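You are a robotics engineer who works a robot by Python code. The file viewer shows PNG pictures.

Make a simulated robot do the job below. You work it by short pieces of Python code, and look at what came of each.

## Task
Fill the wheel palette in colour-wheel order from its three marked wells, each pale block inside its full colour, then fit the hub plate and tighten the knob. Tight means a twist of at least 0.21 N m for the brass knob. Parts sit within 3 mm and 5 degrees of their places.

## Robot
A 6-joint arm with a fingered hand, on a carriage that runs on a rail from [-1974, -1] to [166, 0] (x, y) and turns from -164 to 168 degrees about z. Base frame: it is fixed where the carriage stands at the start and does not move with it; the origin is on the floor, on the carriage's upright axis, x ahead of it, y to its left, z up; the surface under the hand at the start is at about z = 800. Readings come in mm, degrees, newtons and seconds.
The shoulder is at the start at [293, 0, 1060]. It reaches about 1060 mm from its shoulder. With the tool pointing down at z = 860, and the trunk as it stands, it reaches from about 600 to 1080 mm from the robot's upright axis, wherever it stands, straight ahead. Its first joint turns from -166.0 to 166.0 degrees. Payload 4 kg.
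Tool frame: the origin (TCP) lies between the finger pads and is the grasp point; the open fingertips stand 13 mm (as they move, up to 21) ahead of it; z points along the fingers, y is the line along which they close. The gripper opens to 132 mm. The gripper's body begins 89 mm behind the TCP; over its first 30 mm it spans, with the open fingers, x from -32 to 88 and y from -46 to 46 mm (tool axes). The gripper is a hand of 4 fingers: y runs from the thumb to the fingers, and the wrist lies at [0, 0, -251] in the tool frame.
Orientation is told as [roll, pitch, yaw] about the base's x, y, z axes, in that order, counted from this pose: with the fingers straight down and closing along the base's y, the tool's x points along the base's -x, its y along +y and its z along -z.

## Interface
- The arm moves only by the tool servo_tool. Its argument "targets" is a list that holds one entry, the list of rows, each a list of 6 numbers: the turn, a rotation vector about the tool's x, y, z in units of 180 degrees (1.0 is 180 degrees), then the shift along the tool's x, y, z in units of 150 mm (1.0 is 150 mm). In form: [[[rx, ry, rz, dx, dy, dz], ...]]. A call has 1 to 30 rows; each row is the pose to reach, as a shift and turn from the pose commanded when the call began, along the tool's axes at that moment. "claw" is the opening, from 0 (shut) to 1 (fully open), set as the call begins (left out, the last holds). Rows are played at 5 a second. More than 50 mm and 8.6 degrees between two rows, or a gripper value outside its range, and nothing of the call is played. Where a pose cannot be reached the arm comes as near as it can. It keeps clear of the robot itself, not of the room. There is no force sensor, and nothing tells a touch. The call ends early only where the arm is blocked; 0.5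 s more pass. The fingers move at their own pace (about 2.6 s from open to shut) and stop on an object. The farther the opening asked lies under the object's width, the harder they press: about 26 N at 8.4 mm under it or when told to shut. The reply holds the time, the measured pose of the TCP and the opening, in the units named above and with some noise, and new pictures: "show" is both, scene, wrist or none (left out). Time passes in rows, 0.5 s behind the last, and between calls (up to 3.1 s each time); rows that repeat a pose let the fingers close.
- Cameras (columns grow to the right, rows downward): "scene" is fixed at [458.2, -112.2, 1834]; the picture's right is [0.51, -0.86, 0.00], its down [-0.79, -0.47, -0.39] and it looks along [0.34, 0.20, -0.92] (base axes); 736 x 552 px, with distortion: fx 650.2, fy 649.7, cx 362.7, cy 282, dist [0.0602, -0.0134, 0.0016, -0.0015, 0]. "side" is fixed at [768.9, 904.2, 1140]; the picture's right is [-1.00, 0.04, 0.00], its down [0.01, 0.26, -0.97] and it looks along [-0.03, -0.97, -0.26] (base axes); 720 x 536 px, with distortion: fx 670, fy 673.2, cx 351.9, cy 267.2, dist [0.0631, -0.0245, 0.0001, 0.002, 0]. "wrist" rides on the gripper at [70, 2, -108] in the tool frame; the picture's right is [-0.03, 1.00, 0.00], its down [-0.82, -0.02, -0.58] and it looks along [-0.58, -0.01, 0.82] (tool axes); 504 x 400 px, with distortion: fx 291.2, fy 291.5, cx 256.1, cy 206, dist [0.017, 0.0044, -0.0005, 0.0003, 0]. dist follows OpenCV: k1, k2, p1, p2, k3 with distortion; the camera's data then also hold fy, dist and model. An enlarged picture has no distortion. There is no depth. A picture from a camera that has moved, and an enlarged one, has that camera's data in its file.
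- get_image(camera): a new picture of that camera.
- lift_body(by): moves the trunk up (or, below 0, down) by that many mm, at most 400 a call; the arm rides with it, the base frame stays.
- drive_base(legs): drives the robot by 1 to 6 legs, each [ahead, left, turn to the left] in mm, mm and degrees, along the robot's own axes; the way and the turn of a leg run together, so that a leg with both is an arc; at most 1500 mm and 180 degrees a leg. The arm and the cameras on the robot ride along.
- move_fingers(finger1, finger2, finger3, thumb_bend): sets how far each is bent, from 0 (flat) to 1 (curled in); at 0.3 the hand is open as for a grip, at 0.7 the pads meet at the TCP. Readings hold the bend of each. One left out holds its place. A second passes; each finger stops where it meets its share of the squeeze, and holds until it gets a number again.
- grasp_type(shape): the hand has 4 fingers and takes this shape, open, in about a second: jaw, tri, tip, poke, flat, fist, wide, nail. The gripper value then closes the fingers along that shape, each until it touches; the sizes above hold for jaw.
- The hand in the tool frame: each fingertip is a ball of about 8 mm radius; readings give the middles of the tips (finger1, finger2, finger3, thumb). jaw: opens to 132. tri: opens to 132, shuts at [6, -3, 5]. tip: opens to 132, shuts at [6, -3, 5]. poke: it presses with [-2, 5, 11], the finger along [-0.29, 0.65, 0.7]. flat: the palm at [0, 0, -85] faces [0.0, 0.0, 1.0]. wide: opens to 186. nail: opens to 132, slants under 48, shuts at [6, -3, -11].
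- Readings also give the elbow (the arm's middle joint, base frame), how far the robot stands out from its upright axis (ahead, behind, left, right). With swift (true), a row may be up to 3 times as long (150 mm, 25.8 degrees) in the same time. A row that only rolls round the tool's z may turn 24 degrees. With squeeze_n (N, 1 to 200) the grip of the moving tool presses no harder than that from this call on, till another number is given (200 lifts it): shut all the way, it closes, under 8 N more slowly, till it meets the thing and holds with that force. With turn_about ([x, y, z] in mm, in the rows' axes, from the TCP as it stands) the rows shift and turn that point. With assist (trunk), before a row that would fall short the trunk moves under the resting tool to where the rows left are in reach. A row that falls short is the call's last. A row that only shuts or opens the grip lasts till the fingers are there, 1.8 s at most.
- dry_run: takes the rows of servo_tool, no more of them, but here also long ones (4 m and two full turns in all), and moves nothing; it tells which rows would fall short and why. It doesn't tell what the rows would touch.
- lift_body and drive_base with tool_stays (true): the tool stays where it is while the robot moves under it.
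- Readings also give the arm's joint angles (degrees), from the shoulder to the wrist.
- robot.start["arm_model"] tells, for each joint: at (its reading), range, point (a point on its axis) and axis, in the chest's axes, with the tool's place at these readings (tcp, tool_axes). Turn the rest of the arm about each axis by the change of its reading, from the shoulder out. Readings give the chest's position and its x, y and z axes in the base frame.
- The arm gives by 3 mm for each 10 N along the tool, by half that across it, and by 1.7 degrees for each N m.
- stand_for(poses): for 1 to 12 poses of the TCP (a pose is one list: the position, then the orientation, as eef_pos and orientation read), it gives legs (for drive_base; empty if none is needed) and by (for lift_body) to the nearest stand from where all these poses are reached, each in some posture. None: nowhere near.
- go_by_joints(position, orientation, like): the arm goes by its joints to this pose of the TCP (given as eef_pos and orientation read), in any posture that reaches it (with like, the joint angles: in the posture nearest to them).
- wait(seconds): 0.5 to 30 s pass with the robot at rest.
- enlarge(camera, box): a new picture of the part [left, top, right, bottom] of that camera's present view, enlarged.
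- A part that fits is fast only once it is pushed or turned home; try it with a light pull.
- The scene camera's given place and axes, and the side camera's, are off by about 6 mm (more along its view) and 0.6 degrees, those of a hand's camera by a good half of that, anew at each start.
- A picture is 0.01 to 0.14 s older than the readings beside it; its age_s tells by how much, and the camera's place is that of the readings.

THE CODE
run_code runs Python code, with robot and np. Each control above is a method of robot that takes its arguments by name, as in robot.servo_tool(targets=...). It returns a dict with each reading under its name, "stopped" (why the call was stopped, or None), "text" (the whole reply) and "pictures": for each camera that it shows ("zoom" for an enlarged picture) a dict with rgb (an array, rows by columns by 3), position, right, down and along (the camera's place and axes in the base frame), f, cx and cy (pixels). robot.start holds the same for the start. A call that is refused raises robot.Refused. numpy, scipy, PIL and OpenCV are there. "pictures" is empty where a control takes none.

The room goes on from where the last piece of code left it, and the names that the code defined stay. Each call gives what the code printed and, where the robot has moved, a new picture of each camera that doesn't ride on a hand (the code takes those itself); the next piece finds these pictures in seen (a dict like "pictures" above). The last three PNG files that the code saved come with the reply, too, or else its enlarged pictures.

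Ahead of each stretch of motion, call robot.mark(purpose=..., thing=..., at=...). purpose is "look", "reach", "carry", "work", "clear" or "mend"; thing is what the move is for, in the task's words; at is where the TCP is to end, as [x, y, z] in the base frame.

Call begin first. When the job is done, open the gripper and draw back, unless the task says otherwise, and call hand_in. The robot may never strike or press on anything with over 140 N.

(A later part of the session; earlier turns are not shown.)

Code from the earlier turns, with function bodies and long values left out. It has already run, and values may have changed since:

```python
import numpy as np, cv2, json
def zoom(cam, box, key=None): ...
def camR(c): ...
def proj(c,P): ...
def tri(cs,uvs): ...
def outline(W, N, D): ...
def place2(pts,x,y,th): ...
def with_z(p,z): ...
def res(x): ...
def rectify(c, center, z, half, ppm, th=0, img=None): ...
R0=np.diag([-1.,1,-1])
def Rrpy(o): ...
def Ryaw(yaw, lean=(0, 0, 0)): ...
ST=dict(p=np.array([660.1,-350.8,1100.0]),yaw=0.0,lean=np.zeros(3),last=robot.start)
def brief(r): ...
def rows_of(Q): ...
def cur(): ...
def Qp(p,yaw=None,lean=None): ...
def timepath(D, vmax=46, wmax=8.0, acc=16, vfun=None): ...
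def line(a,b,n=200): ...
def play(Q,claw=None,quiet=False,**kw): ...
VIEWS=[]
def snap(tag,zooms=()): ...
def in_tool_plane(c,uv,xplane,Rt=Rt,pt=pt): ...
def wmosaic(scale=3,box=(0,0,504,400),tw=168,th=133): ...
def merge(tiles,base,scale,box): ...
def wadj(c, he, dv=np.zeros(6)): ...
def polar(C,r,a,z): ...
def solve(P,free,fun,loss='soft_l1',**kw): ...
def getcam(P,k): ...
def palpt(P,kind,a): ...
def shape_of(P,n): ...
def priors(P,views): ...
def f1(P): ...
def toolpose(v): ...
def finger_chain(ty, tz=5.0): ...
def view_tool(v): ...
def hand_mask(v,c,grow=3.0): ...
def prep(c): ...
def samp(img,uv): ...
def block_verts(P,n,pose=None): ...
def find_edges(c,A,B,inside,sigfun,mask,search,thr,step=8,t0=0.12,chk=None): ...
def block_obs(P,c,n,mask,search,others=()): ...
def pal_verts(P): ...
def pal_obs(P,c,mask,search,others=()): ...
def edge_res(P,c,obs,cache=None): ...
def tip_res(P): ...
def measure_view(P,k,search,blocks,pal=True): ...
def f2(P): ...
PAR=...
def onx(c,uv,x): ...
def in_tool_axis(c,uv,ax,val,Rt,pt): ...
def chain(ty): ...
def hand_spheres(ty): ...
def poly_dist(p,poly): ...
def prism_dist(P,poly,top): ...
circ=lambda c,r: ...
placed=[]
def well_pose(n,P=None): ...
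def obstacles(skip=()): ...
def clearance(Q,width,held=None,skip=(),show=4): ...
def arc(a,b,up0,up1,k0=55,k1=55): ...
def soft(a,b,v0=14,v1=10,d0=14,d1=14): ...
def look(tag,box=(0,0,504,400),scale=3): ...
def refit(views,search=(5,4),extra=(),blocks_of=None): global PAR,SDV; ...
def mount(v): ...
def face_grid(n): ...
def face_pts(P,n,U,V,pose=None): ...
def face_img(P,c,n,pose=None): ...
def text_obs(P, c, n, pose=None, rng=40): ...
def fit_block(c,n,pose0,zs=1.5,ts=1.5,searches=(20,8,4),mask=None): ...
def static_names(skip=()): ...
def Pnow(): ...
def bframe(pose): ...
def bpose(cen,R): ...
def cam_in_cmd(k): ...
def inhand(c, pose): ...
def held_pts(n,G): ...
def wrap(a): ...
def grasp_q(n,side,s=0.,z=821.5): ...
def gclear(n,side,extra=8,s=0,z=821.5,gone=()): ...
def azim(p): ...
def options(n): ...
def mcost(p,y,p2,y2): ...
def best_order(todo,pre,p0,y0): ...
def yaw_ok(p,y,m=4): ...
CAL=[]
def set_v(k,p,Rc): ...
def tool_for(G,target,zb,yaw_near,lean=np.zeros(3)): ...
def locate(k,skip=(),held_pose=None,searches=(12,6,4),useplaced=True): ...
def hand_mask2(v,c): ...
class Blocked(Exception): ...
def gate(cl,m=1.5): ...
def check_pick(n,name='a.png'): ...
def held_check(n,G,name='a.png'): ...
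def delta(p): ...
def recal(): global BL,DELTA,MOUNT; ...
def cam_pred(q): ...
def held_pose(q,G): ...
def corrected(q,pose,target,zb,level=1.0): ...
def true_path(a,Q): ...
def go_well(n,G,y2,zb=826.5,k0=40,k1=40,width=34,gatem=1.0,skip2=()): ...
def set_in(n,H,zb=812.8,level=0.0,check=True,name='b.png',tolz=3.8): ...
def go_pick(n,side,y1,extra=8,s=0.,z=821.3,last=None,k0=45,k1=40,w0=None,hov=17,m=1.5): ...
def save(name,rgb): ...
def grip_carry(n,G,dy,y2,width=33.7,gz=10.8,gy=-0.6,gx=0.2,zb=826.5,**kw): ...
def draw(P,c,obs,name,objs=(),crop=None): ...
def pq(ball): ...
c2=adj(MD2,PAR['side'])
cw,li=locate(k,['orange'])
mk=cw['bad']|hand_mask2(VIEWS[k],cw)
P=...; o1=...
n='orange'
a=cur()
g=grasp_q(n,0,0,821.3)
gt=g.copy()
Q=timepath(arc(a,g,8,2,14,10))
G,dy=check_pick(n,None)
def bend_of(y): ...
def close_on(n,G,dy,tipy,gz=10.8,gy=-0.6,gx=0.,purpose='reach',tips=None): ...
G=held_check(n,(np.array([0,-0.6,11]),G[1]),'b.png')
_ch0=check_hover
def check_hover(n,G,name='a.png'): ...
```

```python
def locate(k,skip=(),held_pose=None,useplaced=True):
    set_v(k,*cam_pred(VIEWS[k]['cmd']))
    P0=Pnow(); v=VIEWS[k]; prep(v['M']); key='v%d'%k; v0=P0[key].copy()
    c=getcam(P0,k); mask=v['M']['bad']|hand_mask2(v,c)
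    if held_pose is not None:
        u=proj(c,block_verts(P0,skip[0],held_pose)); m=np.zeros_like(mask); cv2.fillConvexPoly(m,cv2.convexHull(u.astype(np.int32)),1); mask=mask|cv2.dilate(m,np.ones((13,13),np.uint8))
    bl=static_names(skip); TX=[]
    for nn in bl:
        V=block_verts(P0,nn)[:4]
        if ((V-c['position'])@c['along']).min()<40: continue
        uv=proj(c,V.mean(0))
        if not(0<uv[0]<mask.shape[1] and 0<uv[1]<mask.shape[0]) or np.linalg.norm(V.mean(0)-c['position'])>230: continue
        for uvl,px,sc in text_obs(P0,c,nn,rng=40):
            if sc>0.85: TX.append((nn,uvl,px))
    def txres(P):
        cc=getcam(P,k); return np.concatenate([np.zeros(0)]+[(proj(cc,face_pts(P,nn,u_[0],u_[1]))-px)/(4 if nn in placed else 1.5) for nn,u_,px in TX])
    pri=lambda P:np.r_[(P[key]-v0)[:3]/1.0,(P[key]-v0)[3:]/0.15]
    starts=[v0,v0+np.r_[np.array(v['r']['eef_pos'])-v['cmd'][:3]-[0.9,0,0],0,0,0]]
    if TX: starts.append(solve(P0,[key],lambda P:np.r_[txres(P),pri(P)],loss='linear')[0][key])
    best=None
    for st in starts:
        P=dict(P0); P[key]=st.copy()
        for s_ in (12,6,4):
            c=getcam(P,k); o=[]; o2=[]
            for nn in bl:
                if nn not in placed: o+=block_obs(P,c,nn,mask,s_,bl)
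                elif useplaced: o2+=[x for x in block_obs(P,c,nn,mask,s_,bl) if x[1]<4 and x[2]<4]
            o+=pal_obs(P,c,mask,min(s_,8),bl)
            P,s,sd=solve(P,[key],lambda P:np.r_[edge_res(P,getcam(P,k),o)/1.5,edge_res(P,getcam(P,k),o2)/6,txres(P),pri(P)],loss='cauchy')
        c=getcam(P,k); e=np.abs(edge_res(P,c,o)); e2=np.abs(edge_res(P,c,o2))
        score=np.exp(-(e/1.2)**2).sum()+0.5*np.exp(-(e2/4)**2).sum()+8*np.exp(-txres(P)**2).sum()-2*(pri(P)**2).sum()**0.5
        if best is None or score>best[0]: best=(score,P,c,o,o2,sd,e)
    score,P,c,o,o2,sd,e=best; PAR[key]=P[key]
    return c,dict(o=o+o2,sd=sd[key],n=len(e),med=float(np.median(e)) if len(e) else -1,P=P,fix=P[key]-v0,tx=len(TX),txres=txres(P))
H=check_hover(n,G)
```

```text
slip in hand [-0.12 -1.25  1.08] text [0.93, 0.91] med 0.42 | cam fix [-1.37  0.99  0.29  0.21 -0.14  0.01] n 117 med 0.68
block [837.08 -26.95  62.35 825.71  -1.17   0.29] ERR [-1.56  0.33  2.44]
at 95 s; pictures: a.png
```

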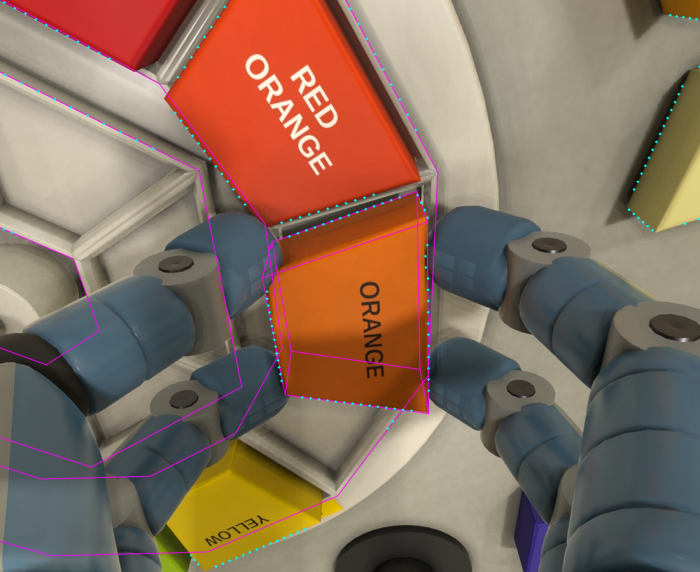

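```python
set_in(n,H,zb=813.4)
last=n; n='blue purple'
r=go_pick(n,0,-29.2,last=last,extra=7.5,s=9)
G,dy=check_pick(n)
```

```text
t 95.6 pos [839.5, -24.7, 836.9] ori [0.0, 0.2, -32.6] w 35.7 stop None | cmd [839.23 -25.7  835.16] -32.58 [0. 0. 0.]
   tips [[17.9, 25.2, 6.0], [-17.5, 25.9, 4.3], [-17.6, -26.7, 6.6], [18.0, -26.2, 6.3]] J [2.7, 38.2, 0.0, 105.6, 0.1, 36.3, -60.2]
slip in hand [-0.13 -0.01 -0.5 ] text [0.93, 0.92] med 0.47 | cam fix [-0.92  0.68  1.87  0.14  0.02  0.04] n 108 med 0.76
block [838.79 -27.83  59.93 815.5   -1.41  -1.82] ERR [ 0.15 -0.56  0.02]
clearance [(3.1, 'wall', 7.0), (8.3, 'blue purple', 7.0), (9.6, 'rim', 0.0), (10.4, 'red orange', 0.0)]
clearance [(3.1, 'wall', 0.0), (4.3, 'hubflange', 1.0), (6.1, 'pale purple', 1.0), (6.5, 'hubboss', 1.0)]
t 97.9 pos [985.1, -20.4, 837.9] ori [0.0, -0.1, -29.2] w 63.1 stop None | cmd [983.16 -19.67 838.3 ] -29.19 [0. 0. 0.]
   tips [[18.1, 38.8, 5.2], [-18.9, 39.8, 4.9], [-17.6, -39.8, 5.4], [18.8, -39.8, 4.6]] J [1.6, 53.5, 0.0, 72.8, -0.1, 53.6, -62.4]
cam fix [-1.87 -2.37 -0.82  0.83 -0.69 -0.01] n 78 med 0.44 | block [-0.34 -0.41 -0.18 -0.91] in tool [ 0.12  8.86 28.03] yaw -0.17 [0.95, 0.96]
at 98 s; pictures: scene, side, b.png, a.png
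```

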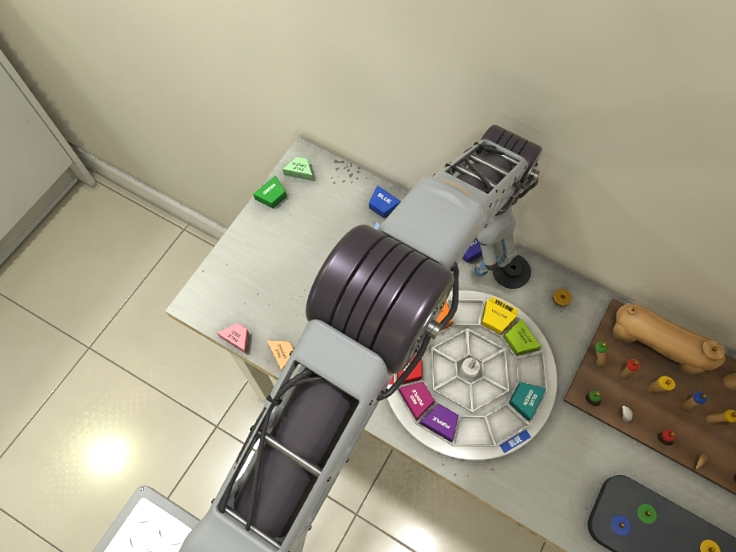

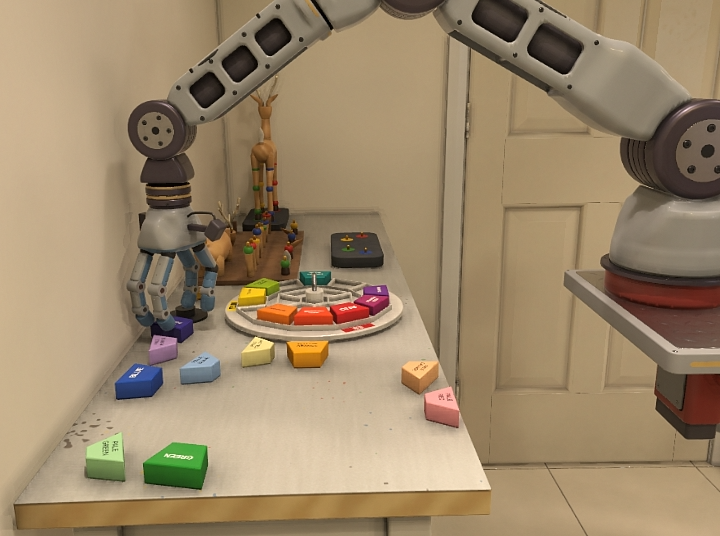

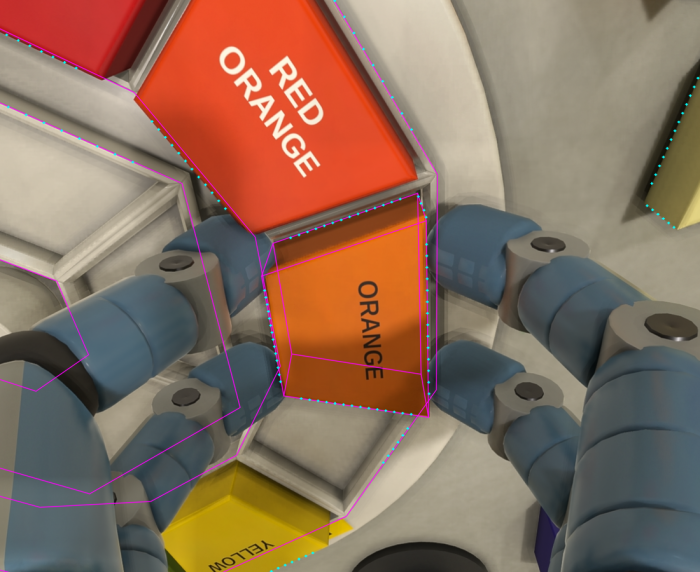

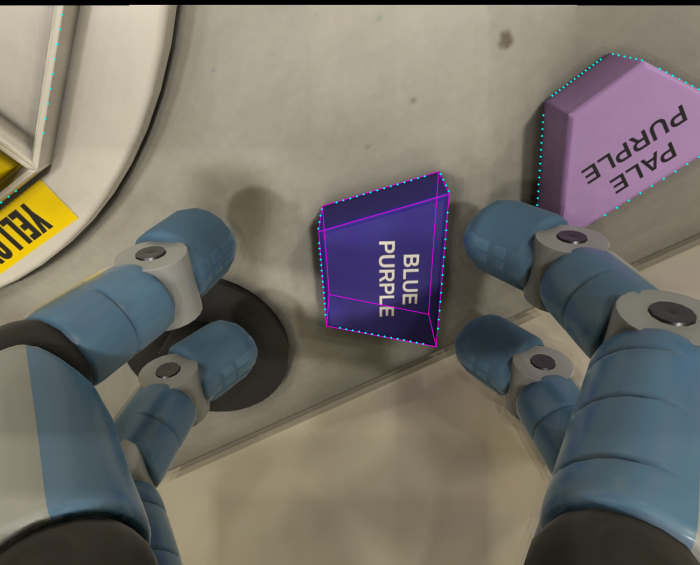

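```python
CAL.pop(); recal()
k=len(VIEWS)-1; set_v(k,*cam_pred(cur())); c=getcam(PAR,k)
pose,inf=fit_block(c,n,np.r_[PAR[n],PAR['zt'][0]],zs=1.5,ts=0.3); G=inhand(c,pose); print(G[0],pose)
r=close_on(n,G,dy,None,gz=10.6,gy=8.7,gx=0,tips=(22.8+9,22.8-9))
G=held_check(n,(np.array([0,8.7,10.6]),G[1]),'b.png')
```

```text
[ 0.13  8.99 28.1 ] [987.43 -13.99  60.78 799.89   0.68   0.2 ]
t 100.2 pos [984.8, -20.6, 821.2] ori [0.0, -0.2, -29.2] w 34.7 stop None | cmd [983.19 -19.36 820.8 ] -29.36 [0. 0. 0.]
   tips [[17.4, 36.1, 7.0], [-18.0, 35.1, 6.3], [-17.6, -15.7, 6.0], [17.6, -13.6, 5.0]] J [1.6, 54.8, 0.0, 73.0, -0.1, 52.1, -62.4]
   bend [0.53, 0.54, 0.65, 0.66]
in hand [-0.05  9.69 11.2 ] yaw -1.97 tilt [-0.91  1.31] [0.94, 0.93] 0.46
at 100 s; pictures: scene, side, b.png
```

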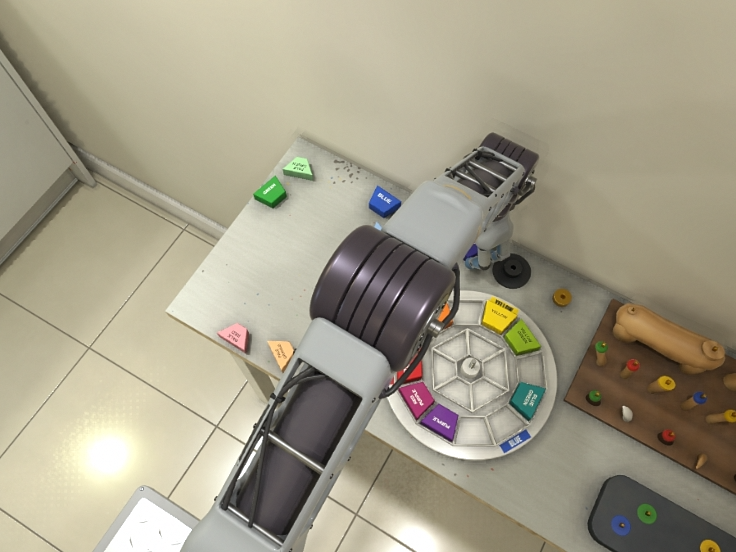

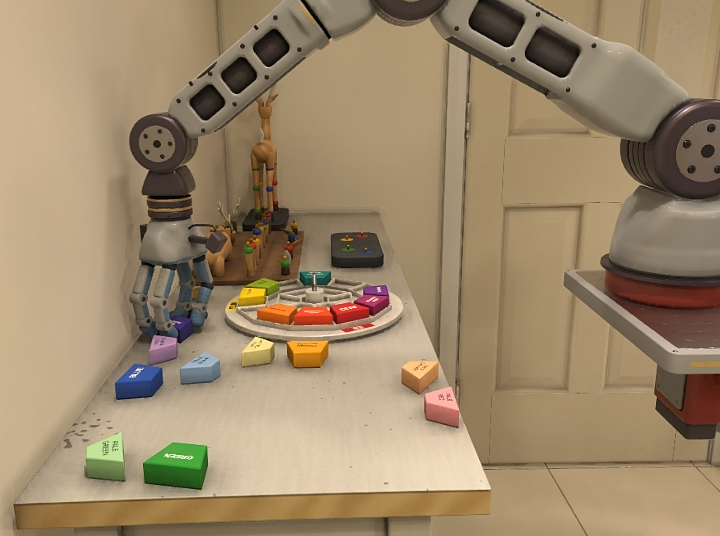

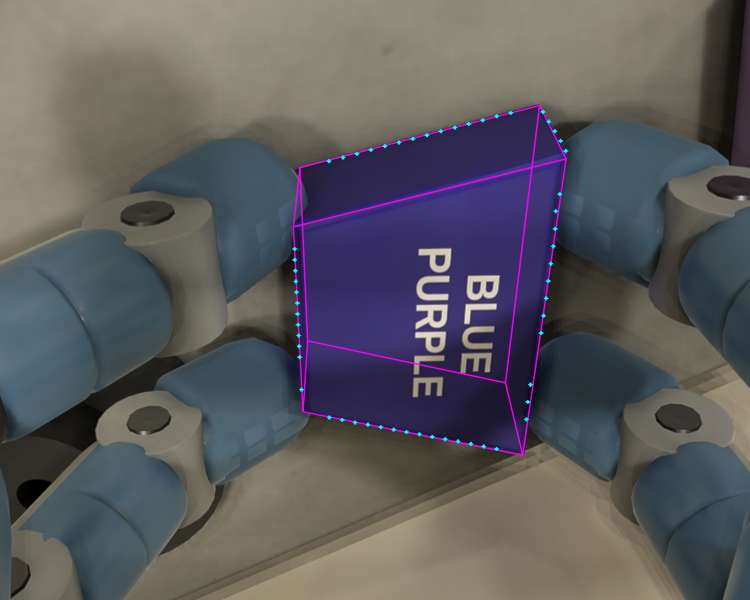

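```python
r=go_well(n,G,-238,width=55)
H=check_hover(n,G)
```

```text
clearance [(3.1, 'wall', 0.0), (7.7, 'purple', 29.0), (8.2, 'post', 21.5), (11.4, 'hubflange', 0.0)]
clearance [(7.7, 'purple', 0.0), (12.9, 'disc', 1.0), (26.4, 'post', 1.0), (29.0, 'pedestal', 1.0)]
t 107.2 pos [714.2, -152.8, 846.3] ori [0.1, 0.0, 122.2] w 34.4 stop None | cmd [ 714.19 -153.24  847.  ] -238.12 [0. 0. 0.]
   tips [[17.4, 36.1, 7.0], [-18.0, 35.1, 6.3], [-17.2, -15.3, 5.6], [17.6, -13.6, 5.0]] J [20.0, 28.7, 0.0, 123.7, 0.1, 27.7, 127.7]
slip in hand [0.21 0.13 0.72] text [0.94, 0.94] med 0.44 | cam fix [-0.47  0.02 -1.06 -0.    0.3   0.24] n 73 med 0.32
block [ 704.76 -159.79 -150.16  824.95   -0.69   -2.64] ERR [-1.37 -0.42 -0.07]
at 107 s; pictures: scene, side, a.png
```

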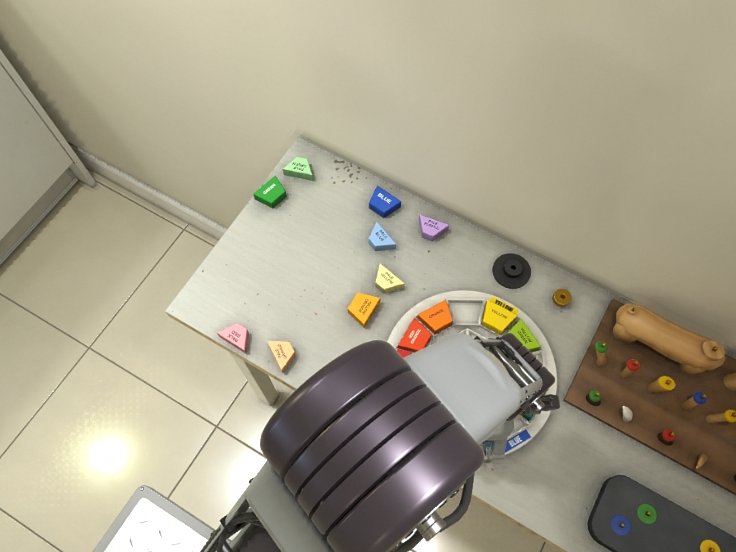

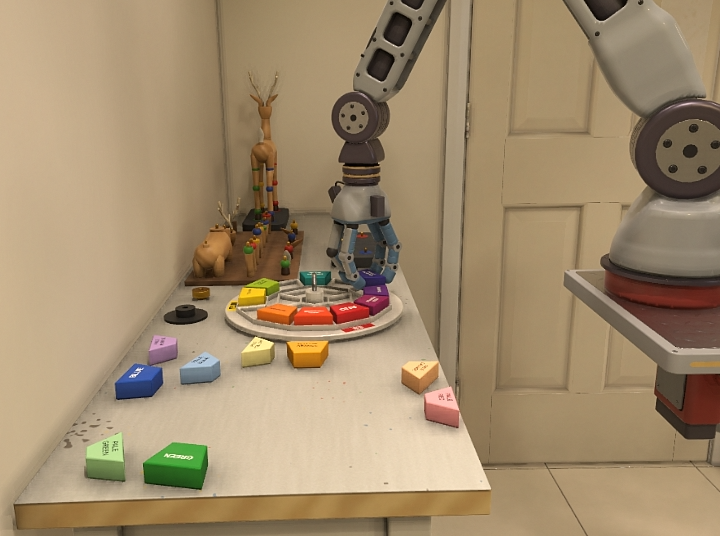

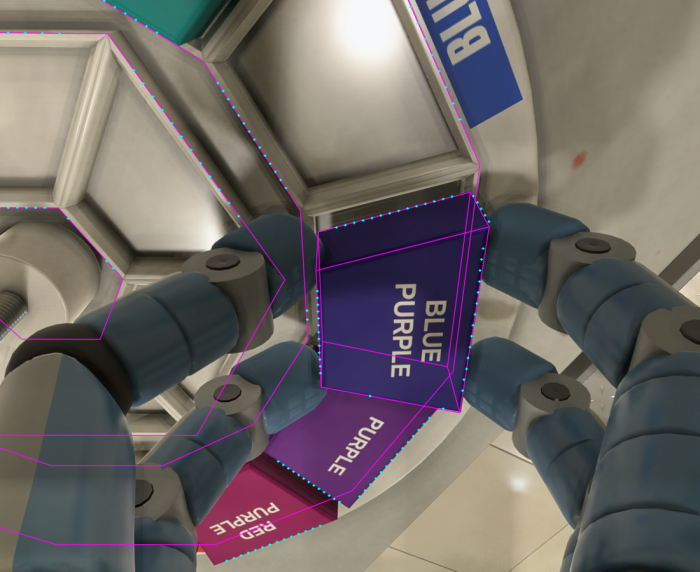

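```python
def grip_carry(n,G,dy,y2,tipy=22.9,gz=10.6,gy=-0.3,gx=0.,zb=826.5,tips=None,gyh=None,**kw):
    close_on(n,G,dy,tipy,gz=gz,gy=gy,gx=gx,tips=tips)
    G=held_check(n,(np.array([0,gy if gyh is None else gyh,gz]),G[1]),None); globals()['GH']=G
    h=bpose(G[0]*[-1,1,-1],R0@G[1])
    assert G[0][2]<12.6 and abs(G[0][0])<2.5 and abs(wrap(2*(h[2]-90))/2)<4,'poor grip'
    go_well(n,G,y2,zb=zb,**kw)
    return check_hover(n,G)
def check_pick(n,name='a.png'):
    k=look('at '+n); c,li=locate(k,[n],np.r_[PAR[n],PAR['zt'][0]])
    good=li['n']>60 and np.abs(li['fix'][3:]).max()<0.55
    if not good: set_v(k,*cam_pred(cur())); c=getcam(PAR,k)
    pose,inf=fit_block(c,n,np.r_[PAR[n],PAR['zt'][0]],zs=0.6 if good else 1.2,ts=0.25)
    assert len(inf['tx'])>=1
    G=inhand(c,pose); h=bpose(G[0]*[-1,1,-1],R0@G[1])
    print('cam fix',li['fix'],'n',li['n'],good,'| block',pose[:4]-np.r_[PAR[n],PAR['zt'][0]],'in tool',G[0],'yaw',round(wrap(2*(h[2]-90))/2,2),[round(t[2],2) for t in inf['tx']])
    if good: CAL.append((VIEWS[k]['cmd'],c['position'],camR(c))); recal()
    P=dict(li['P']); P[n]=pose; draw(P,c,li['o']+inf['o'],name,[n],crop=(100,0,1400,1050))
    return G,wrap(2*(h[2]-90))/2
set_in(n,H,zb=813.2)
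last=n; n='yellow orange'
r=go_pick(n,0,-180,last=last,extra=27)
G,dy=check_pick(n,None)
assert np.abs(G[0][:2]).max()<5 and abs(dy)<3
H=grip_carry(n,G,dy,-60)
```

```text
t 108.3 pos [715.3, -151.5, 836.9] ori [0.0, -0.2, 122.2] w 35.7 stop None | cmd [ 715.55 -152.81  834.84] -238.04 [0. 0. 0.]
   tips [[17.4, 36.1, 7.0], [-18.0, 35.1, 6.3], [-17.2, -15.3, 5.6], [18.5, -15.3, 5.4]] J [19.8, 30.0, 0.0, 123.5, 0.0, 26.6, 128.2]
slip in hand [-0.07  0.17 -0.71] text [0.94, 0.94] med 0.1 | cam fix [ 1.12 -1.54 -1.46  0.99  0.5   0.05] n 60 med 0.48
block [ 707.32 -158.68 -150.41  814.26    0.98   -1.86] ERR [ 1.19  0.69 -0.32]
clearance [(2.5, 'blue purple', 0.0), (9.8, 'rim', 0.0), (10.4, 'post', 2.2), (14.4, 'purple', 0.0)]
clearance [(17.7, 'disc', 1.0), (24.1, 'rim', 1.0), (25.0, 'red orange', 1.0), (26.8, 'pale yellow', 0.8)]
t 111.4 pos [795.9, 93.7, 838.5] ori [-0.1, -0.2, -179.8] w 65.1 stop None | cmd [795.4   93.73 837.96] -179.96 [0. 0. 0.]
   tips [[19.1, 39.7, 4.9], [-17.8, 40.4, 4.8], [-18.6, -39.9, 4.9], [18.1, -41.2, 5.4]] J [-10.4, 35.0, 0.0, 112.2, 0.2, 32.8, 100.1]
cam fix [ 0.84 -0.42  0.42  0.01  0.02  0.13] n 67 True | block [ 0.21 -0.61  0.2   0.61] in tool [-0.59  0.04 27.4 ] yaw 0.07 [0.95, 0.96]
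t 113.6 pos [795.2, 92.5, 821.8] ori [-0.1, -0.2, -179.9] w 34.1 stop None | cmd [794.81  93.39 821.16] -179.89 [0. 0. 0.]
   tips [[17.6, 23.7, 5.3], [-18.6, 23.5, 5.3], [-17.4, -25.6, 5.6], [18.6, -25.4, 5.0]] J [-10.5, 36.7, 0.0, 112.7, 0.3, 30.6, 100.1]
   bend [0.6, 0.61, 0.59, 0.6]
in hand [ 1.39 -1.53 10.2 ] yaw -2.78 tilt [0.39 2.68] [0.94, 0.93] 0.48
clearance [(6.8, 'orange', 17.8), (7.8, 'yellow', 18.0), (11.9, 'rim', 18.0), (14.8, 'pale yellow', 1.2)]
clearance [(1.0, 'yellow', 1.0), (4.4, 'orange', 1.0), (12.6, 'disc', 1.0), (35.1, 'yellow green', 1.0)]
t 118.0 pos [877.4, -61.7, 846.7] ori [0.1, 0.2, -57.4] w 33.9 stop None | cmd [875.95 -61.27 846.64] -57.31 [0. 0. 0.]
   tips [[17.6, 23.7, 5.3], [-18.6, 23.5, 5.3], [-18.3, -25.2, 4.6], [18.2, -24.1, 4.7]] J [6.1, 41.0, 0.0, 97.6, 0.3, 41.5, -38.9]
slip in hand [ 0.3   0.46 -0.59] text [0.94, 0.93] med 0.41 | cam fix [ 0.37 -0.39 -0.09  0.14 -0.07 -0.16] n 46 med 0.59
block [874.6  -62.47  28.8  826.89   1.97   0.96] ERR [ 0.56  0.31 -1.11]
at 118 s; pictures: scene, side, b.png, a.png
```

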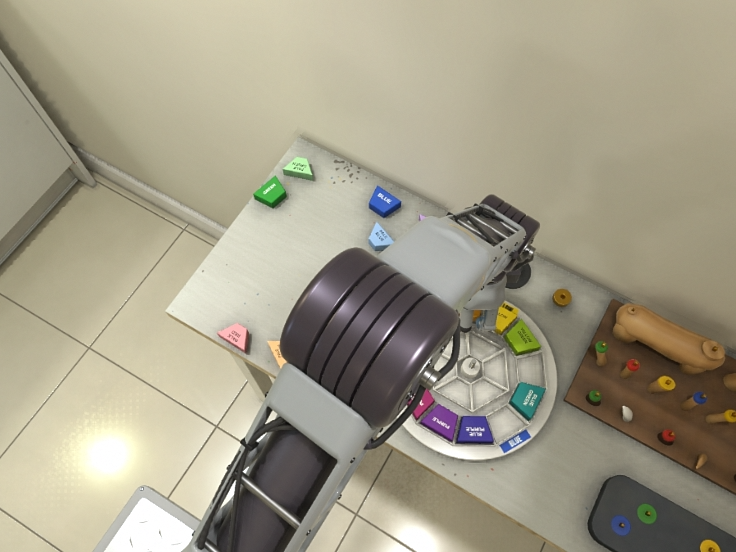

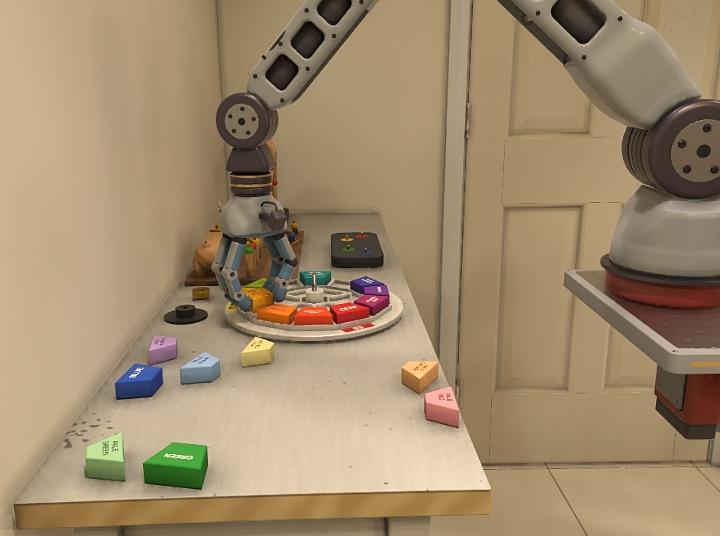

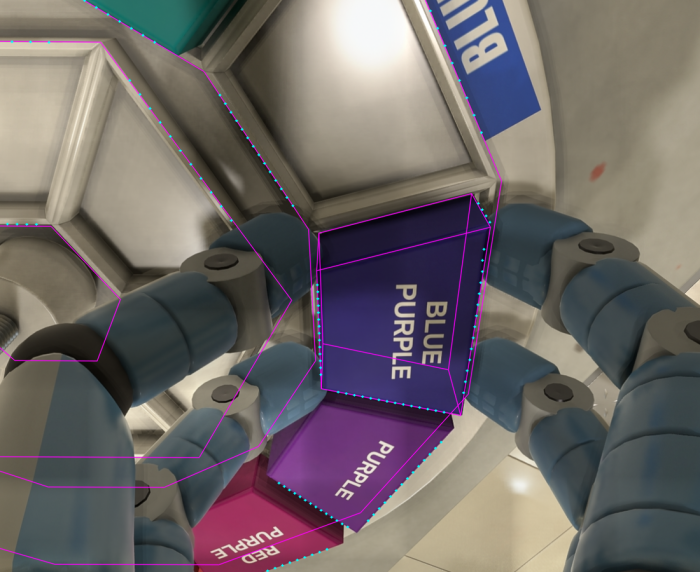

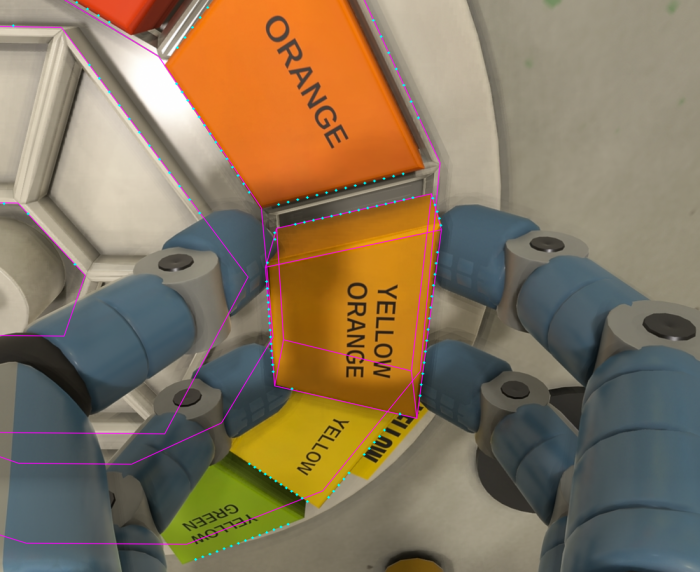

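```python
set_in(n,H,zb=815.0)
last=n; n='green'
r=go_pick(n,0,-13.8,last=last,extra=10)
G,dy=check_pick(n,None)
assert np.abs(G[0][:2]).max()<5 and abs(dy)<3
H=grip_carry(n,G,dy,-150,gx=-0.2,gz=11.0,gatem=0.3)
```

```text
t 119.1 pos [875.4, -62.5, 835.3] ori [0.0, 0.3, -56.7] w 34.5 stop None | cmd [875.4  -61.56 834.64] -56.2 [0. 0. 0.]
   tips [[17.6, 25.6, 5.8], [-17.5, 25.1, 5.4], [-17.7, -24.9, 6.7], [16.5, -24.1, 7.1]] J [6.0, 41.9, 0.0, 98.0, 0.1, 40.2, -39.5]
slip in hand [-0.95  1.25  0.33] text [0.93, 0.91] med 0.42 | cam fix [-0.57  0.61  1.09  0.1   0.03 -0.57] n 43 med 0.34
block [874.   -62.22  30.57 815.73   2.24  -1.11] ERR [-0.03  0.56  0.66]
clearance [(1.6, 'yellow', 0.0), (4.1, 'yellow orange', 0.0), (7.2, 'orange', 0.0), (9.2, 'green', 14.0)]
clearance [(22.2, 'pale green', 0.8), (79.8, 'wall', 0.0), (119.3, 'blue', 1.0), (136.8, 'pale blue', 1.0)]
t 123.8 pos [901.7, 347.5, 838.0] ori [-0.2, 0.0, -13.7] w 47.4 stop None | cmd [902.48 347.4  838.7 ] -13.84 [0. 0. 0.]
   tips [[18.8, 32.0, 5.0], [-18.2, 31.3, 4.9], [-17.6, -32.9, 5.2], [17.7, -32.5, 5.3]] J [-29.7, 55.1, 0.0, 69.5, -0.1, 55.6, -46.5]
cam fix [-1.48  0.09  0.61  0.03 -0.03  0.05] n 61 True | block [-0.43 -0.07 -0.02  0.38] in tool [-0.99 -0.07 27.83] yaw -0.07 [0.96, 0.96]
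t 126.0 pos [903.3, 347.2, 821.8] ori [-0.1, -0.1, -13.7] w 30.7 stop None | cmd [903.3  347.43 821.88] -13.91 [0. 0. 0.]
   tips [[17.4, 24.3, 6.2], [-18.1, 24.8, 6.1], [-18.0, -24.3, 5.6], [17.7, -21.8, 5.0]] J [-29.6, 56.4, 0.0, 69.5, -0.1, 54.2, -46.6]
   bend [0.6, 0.6, 0.6, 0.61]
in hand [ 0.   -0.92 11.95] yaw -0.09 tilt [0.4  1.06] [0.95, 0.94] 0.46
clearance [(6.2, 'yellow green', 19.8), (7.7, 'blue green', 20.0), (12.5, 'rim', 20.0), (17.1, 'post', 16.2)]
clearance [(4.1, 'blue green', 1.0), (4.1, 'yellow green', 1.0), (13.4, 'disc', 1.0), (25.5, 'toy', 0.8)]
t 130.8 pos [841.0, -194.0, 847.7] ori [-0.1, 0.1, -150.0] w 31.6 stop None | cmd [ 839.01 -194.4   848.1 ] -150.0 [0. 0. 0.]
   tips [[17.4, 24.3, 6.2], [-17.7, 25.3, 4.7], [-17.5, -24.2, 5.3], [17.7, -21.8, 5.0]] J [19.5, 40.2, 0.0, 98.9, 0.1, 40.9, 40.4]
slip in hand [-0.08  0.87 -0.48] text [0.95, 0.94] med 0.47 | cam fix [ 0.87  0.32 -0.89  0.01  0.19 -0.32] n 52 med 0.64
block [ 839.   -195.12  -58.53  826.3    -1.24   -0.3 ] ERR [ 0.63 -0.09  1.56]
at 131 s; pictures: scene, side, b.png, a.png
```

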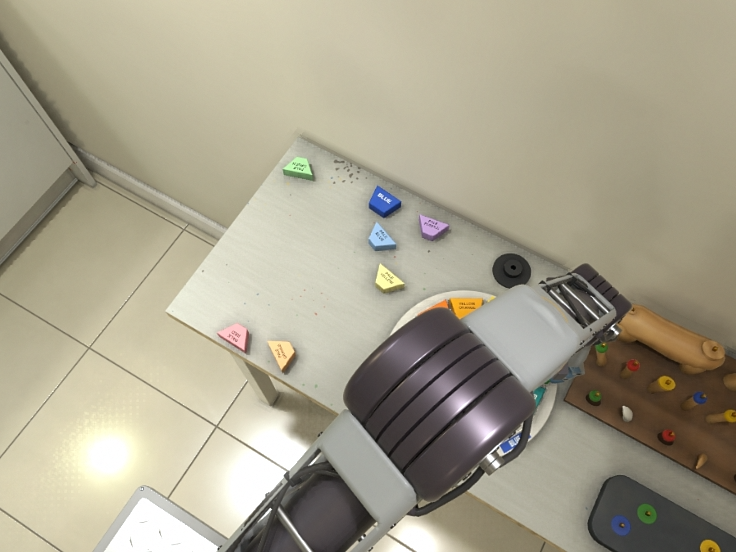

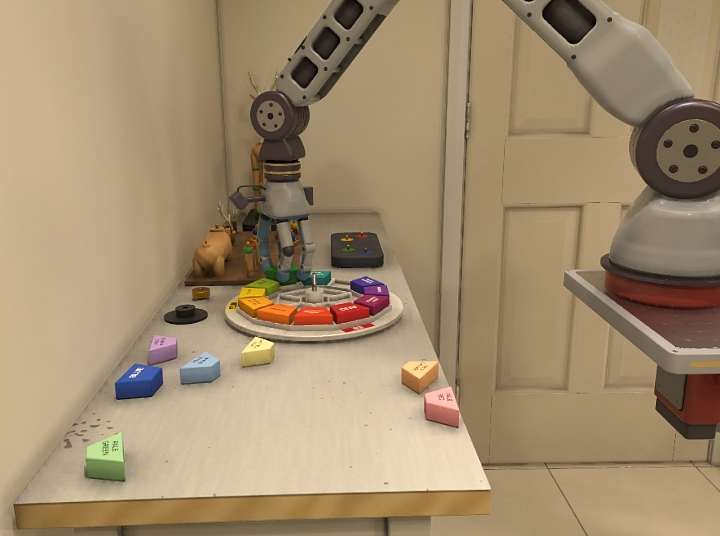

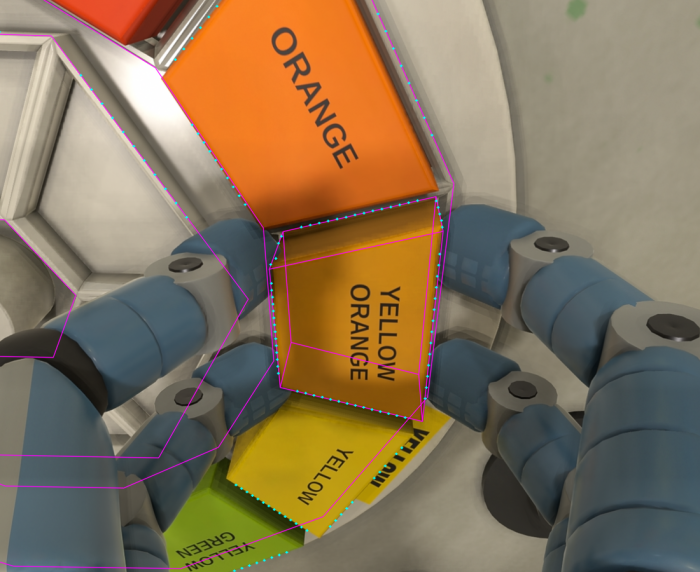

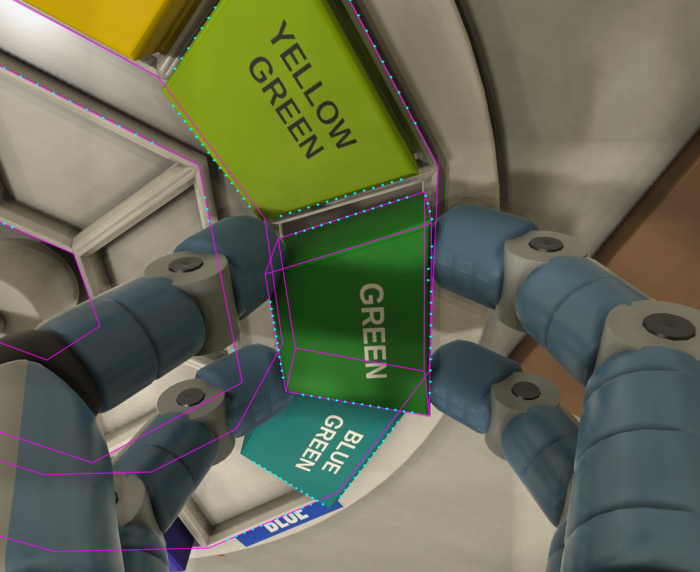

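```python
def grasp_q(n,side,s=0.,z=821.5):
    b=PAR[n]; u=np.array([np.cos(np.radians(b[2])),np.sin(np.radians(b[2]))])
    away=-np.sign(u[0])*u; off=3.0*u if n.startswith('pale') else 0
    return np.r_[b[:2]+away*s+off,z,b[2]+(-90 if side==0 else 90),0,0,0]
set_in(n,H,zb=814.5)
last=n; n='pale blue'
print(gclear(n,0,extra=7,z=822))
r=go_pick(n,0,-112.2,last=last,extra=14,z=822.3,m=1.0)
G,dy=check_pick(n)
```

```text
t 131.9 pos [839.2, -195.2, 836.0] ori [-0.1, 0.1, -151.5] w 32.6 stop None | cmd [ 838.36 -194.31  835.95] -151.57 [0. 0. 0.]
   tips [[17.6, 23.2, 5.4], [-17.8, 24.1, 7.7], [-18.0, -26.2, 5.6], [19.2, -23.9, 5.8]] J [19.6, 41.4, 0.0, 99.2, 0.2, 39.5, 41.7]
slip in hand [ 0.8  -1.36  0.02] text [0.96, 0.95] med 0.36 | cam fix [-0.2  -0.58 -1.06 -0.03  0.09 -0.29] n 45 med 0.67
block [ 837.62 -194.47  -60.59  813.88   -0.28   -1.77] ERR [-0.76  0.57 -0.5 ]
[(6.9, 'blue', 1.0), (13.0, 'pale yellow', 1.0), (21.7, 'pale purple', 1.0), (53.2, 'wall', 0.0)]
clearance [(4.2, 'yellow green', 0.0), (4.4, 'green', 0.0), (5.2, 'blue green', 0.0), (11.1, 'pale blue', 12.0)]
clearance [(6.8, 'blue', 1.0), (13.3, 'pale yellow', 1.0), (19.8, 'pale purple', 1.0), (51.6, 'wall', 0.0)]
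t 135.9 pos [922.7, 133.2, 838.9] ori [-0.3, 0.0, -112.3] w 44.3 stop None | cmd [922.86 132.14 839.31] -112.22 [0. 0. 0.]
   tips [[17.2, 31.2, 6.0], [-17.3, 31.4, 5.4], [-18.2, -31.1, 5.4], [18.1, -31.3, 6.7]] J [-11.8, 47.9, 0.0, 84.7, 0.2, 47.7, 34.1]
cam fix [-0.48  0.54 -0.25  0.04  0.02 -0.11] n 68 True | block [-0.25 -0.17 -0.37 -0.05] in tool [-0.65 -2.29 28.34] yaw -0.26 [0.96, 0.97]
at 136 s; pictures: scene, side, b.png, a.png
```

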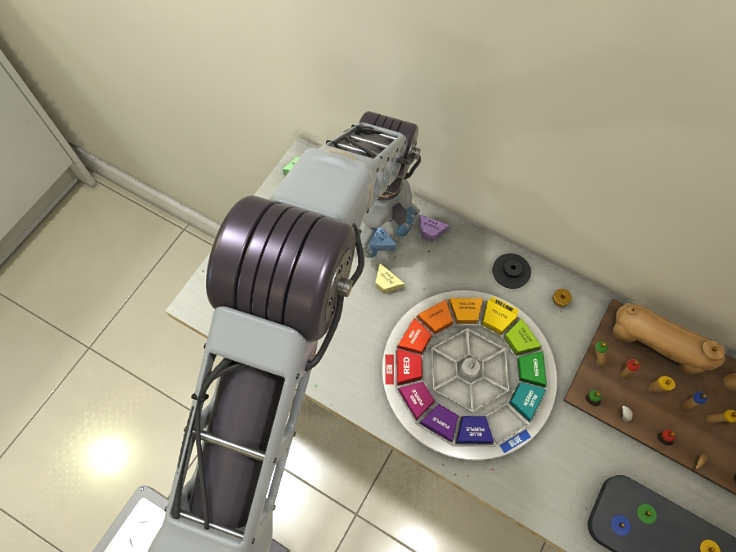

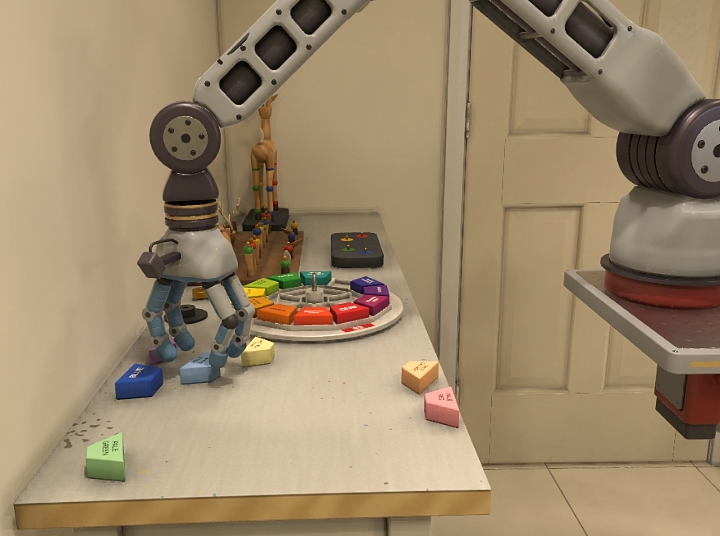

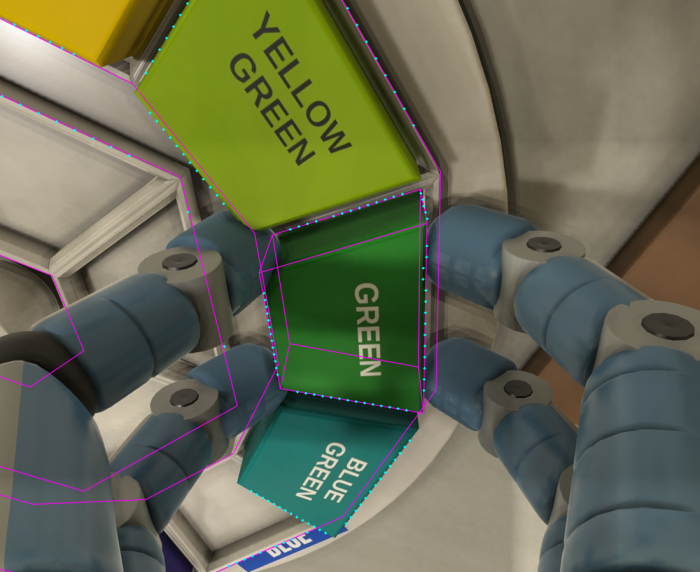

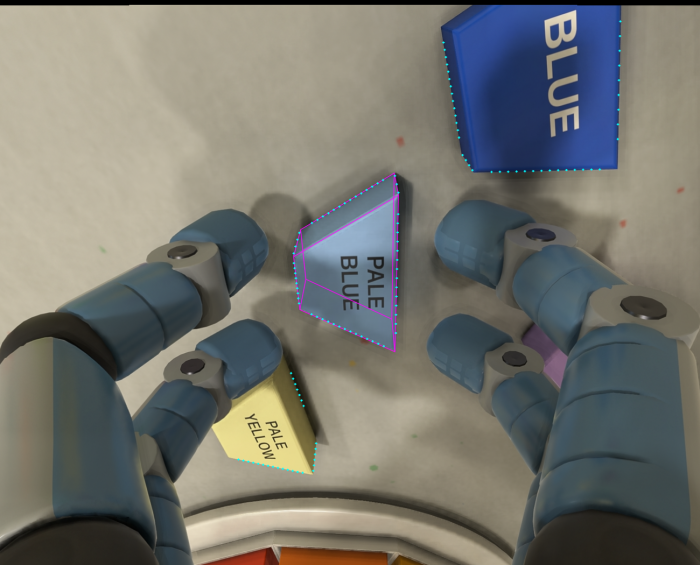

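```python
r=close_on(n,G,dy,None,gz=11.0,gy=-4.6,gx=0,tips=(15.5,14.5))
G=held_check(n,(np.array([0,-4.6,11]),G[1]),'b.png')
p=zoom('side',[150,310,260,392]); save('c.png',p['rgb'])
```

```text
t 138.2 pos [926.2, 131.1, 821.1] ori [-0.2, 0.0, -112.3] w 16.7 stop None | cmd [924.75 130.67 821.97] -112.47 [0. 0. 0.]
   tips [[17.9, 17.1, 5.3], [-18.3, 16.9, 6.6], [-18.3, -17.7, 7.0], [18.3, -14.7, 4.5]] J [-11.6, 49.5, 0.0, 84.3, 0.1, 46.3, 33.9]
   bend [0.64, 0.64, 0.63, 0.66]
in hand [-1.35 -4.88 11.48] yaw -0.01 tilt [1.66 2.61] [0.92, 0.92] 0.35
at 138 s; pictures: scene, side, b.png, c.png
```

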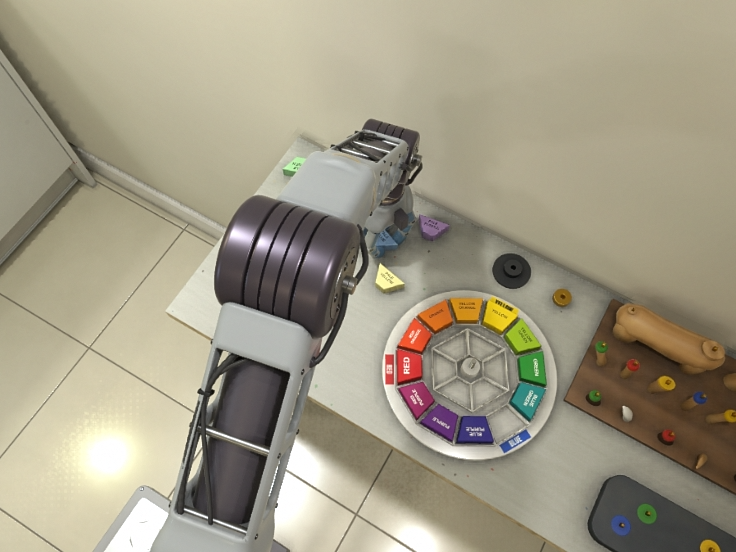

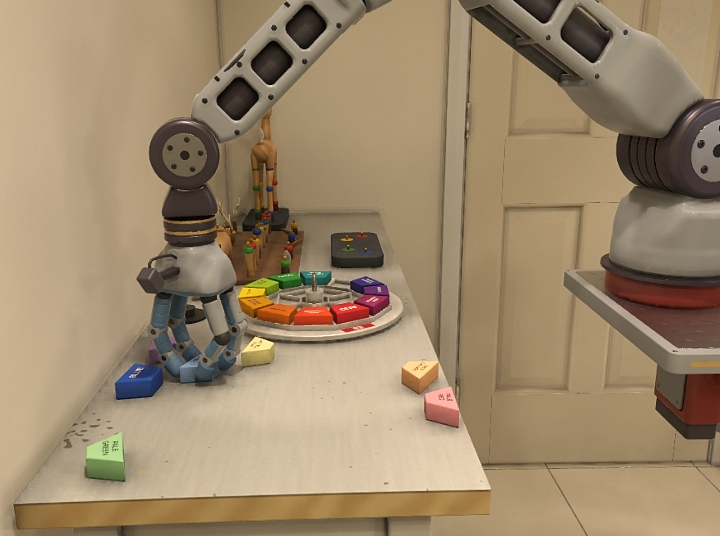

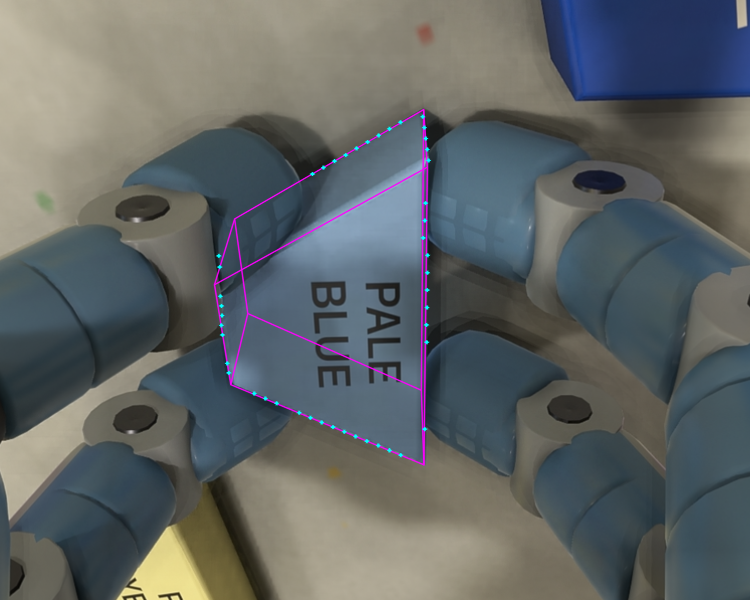

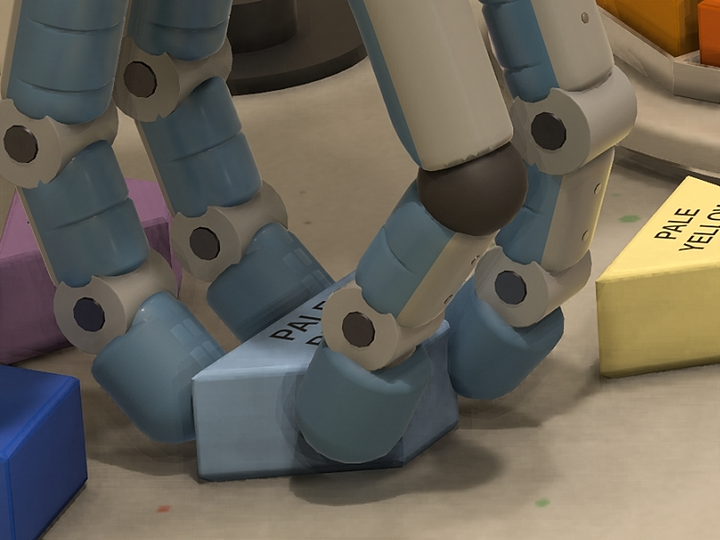

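```python
r=go_well(n,G,-210,width=18)
H=check_hover(n,G)
```

```text
clearance [(6.0, 'post', 13.2), (10.3, 'pedestal', 14.8), (11.7, 'blue', 0.0), (12.3, 'rim', 15.0)]
clearance [(5.1, 'post', 1.0), (9.2, 'blue green', 1.0), (10.2, 'blue purple', 1.0), (10.5, 'pedestal', 0.0)]
t 142.1 pos [770.5, -149.7, 847.5] ori [0.0, 0.0, 149.8] w 18.5 stop None | cmd [ 768.59 -149.27  847.5 ] -210.08 [0. 0. 0.]
   tips [[18.0, 17.0, 4.8], [-17.7, 17.9, 4.1], [-18.1, -17.4, 5.0], [19.0, -16.1, 5.8]] J [17.5, 33.0, 0.0, 114.4, 0.0, 32.7, 102.7]
slip in hand [ 1.5   0.44 -0.98] text [0.93, 0.91] med 0.51 | cam fix [ 1.04 -0.98 -1.54  0.02  0.29 -0.08] n 93 med 0.91
block [ 771.6  -147.63 -119.07  826.25   -3.29   -0.76] ERR [ 1.54 -2.    1.02]
at 142 s; pictures: scene, side, a.png
```

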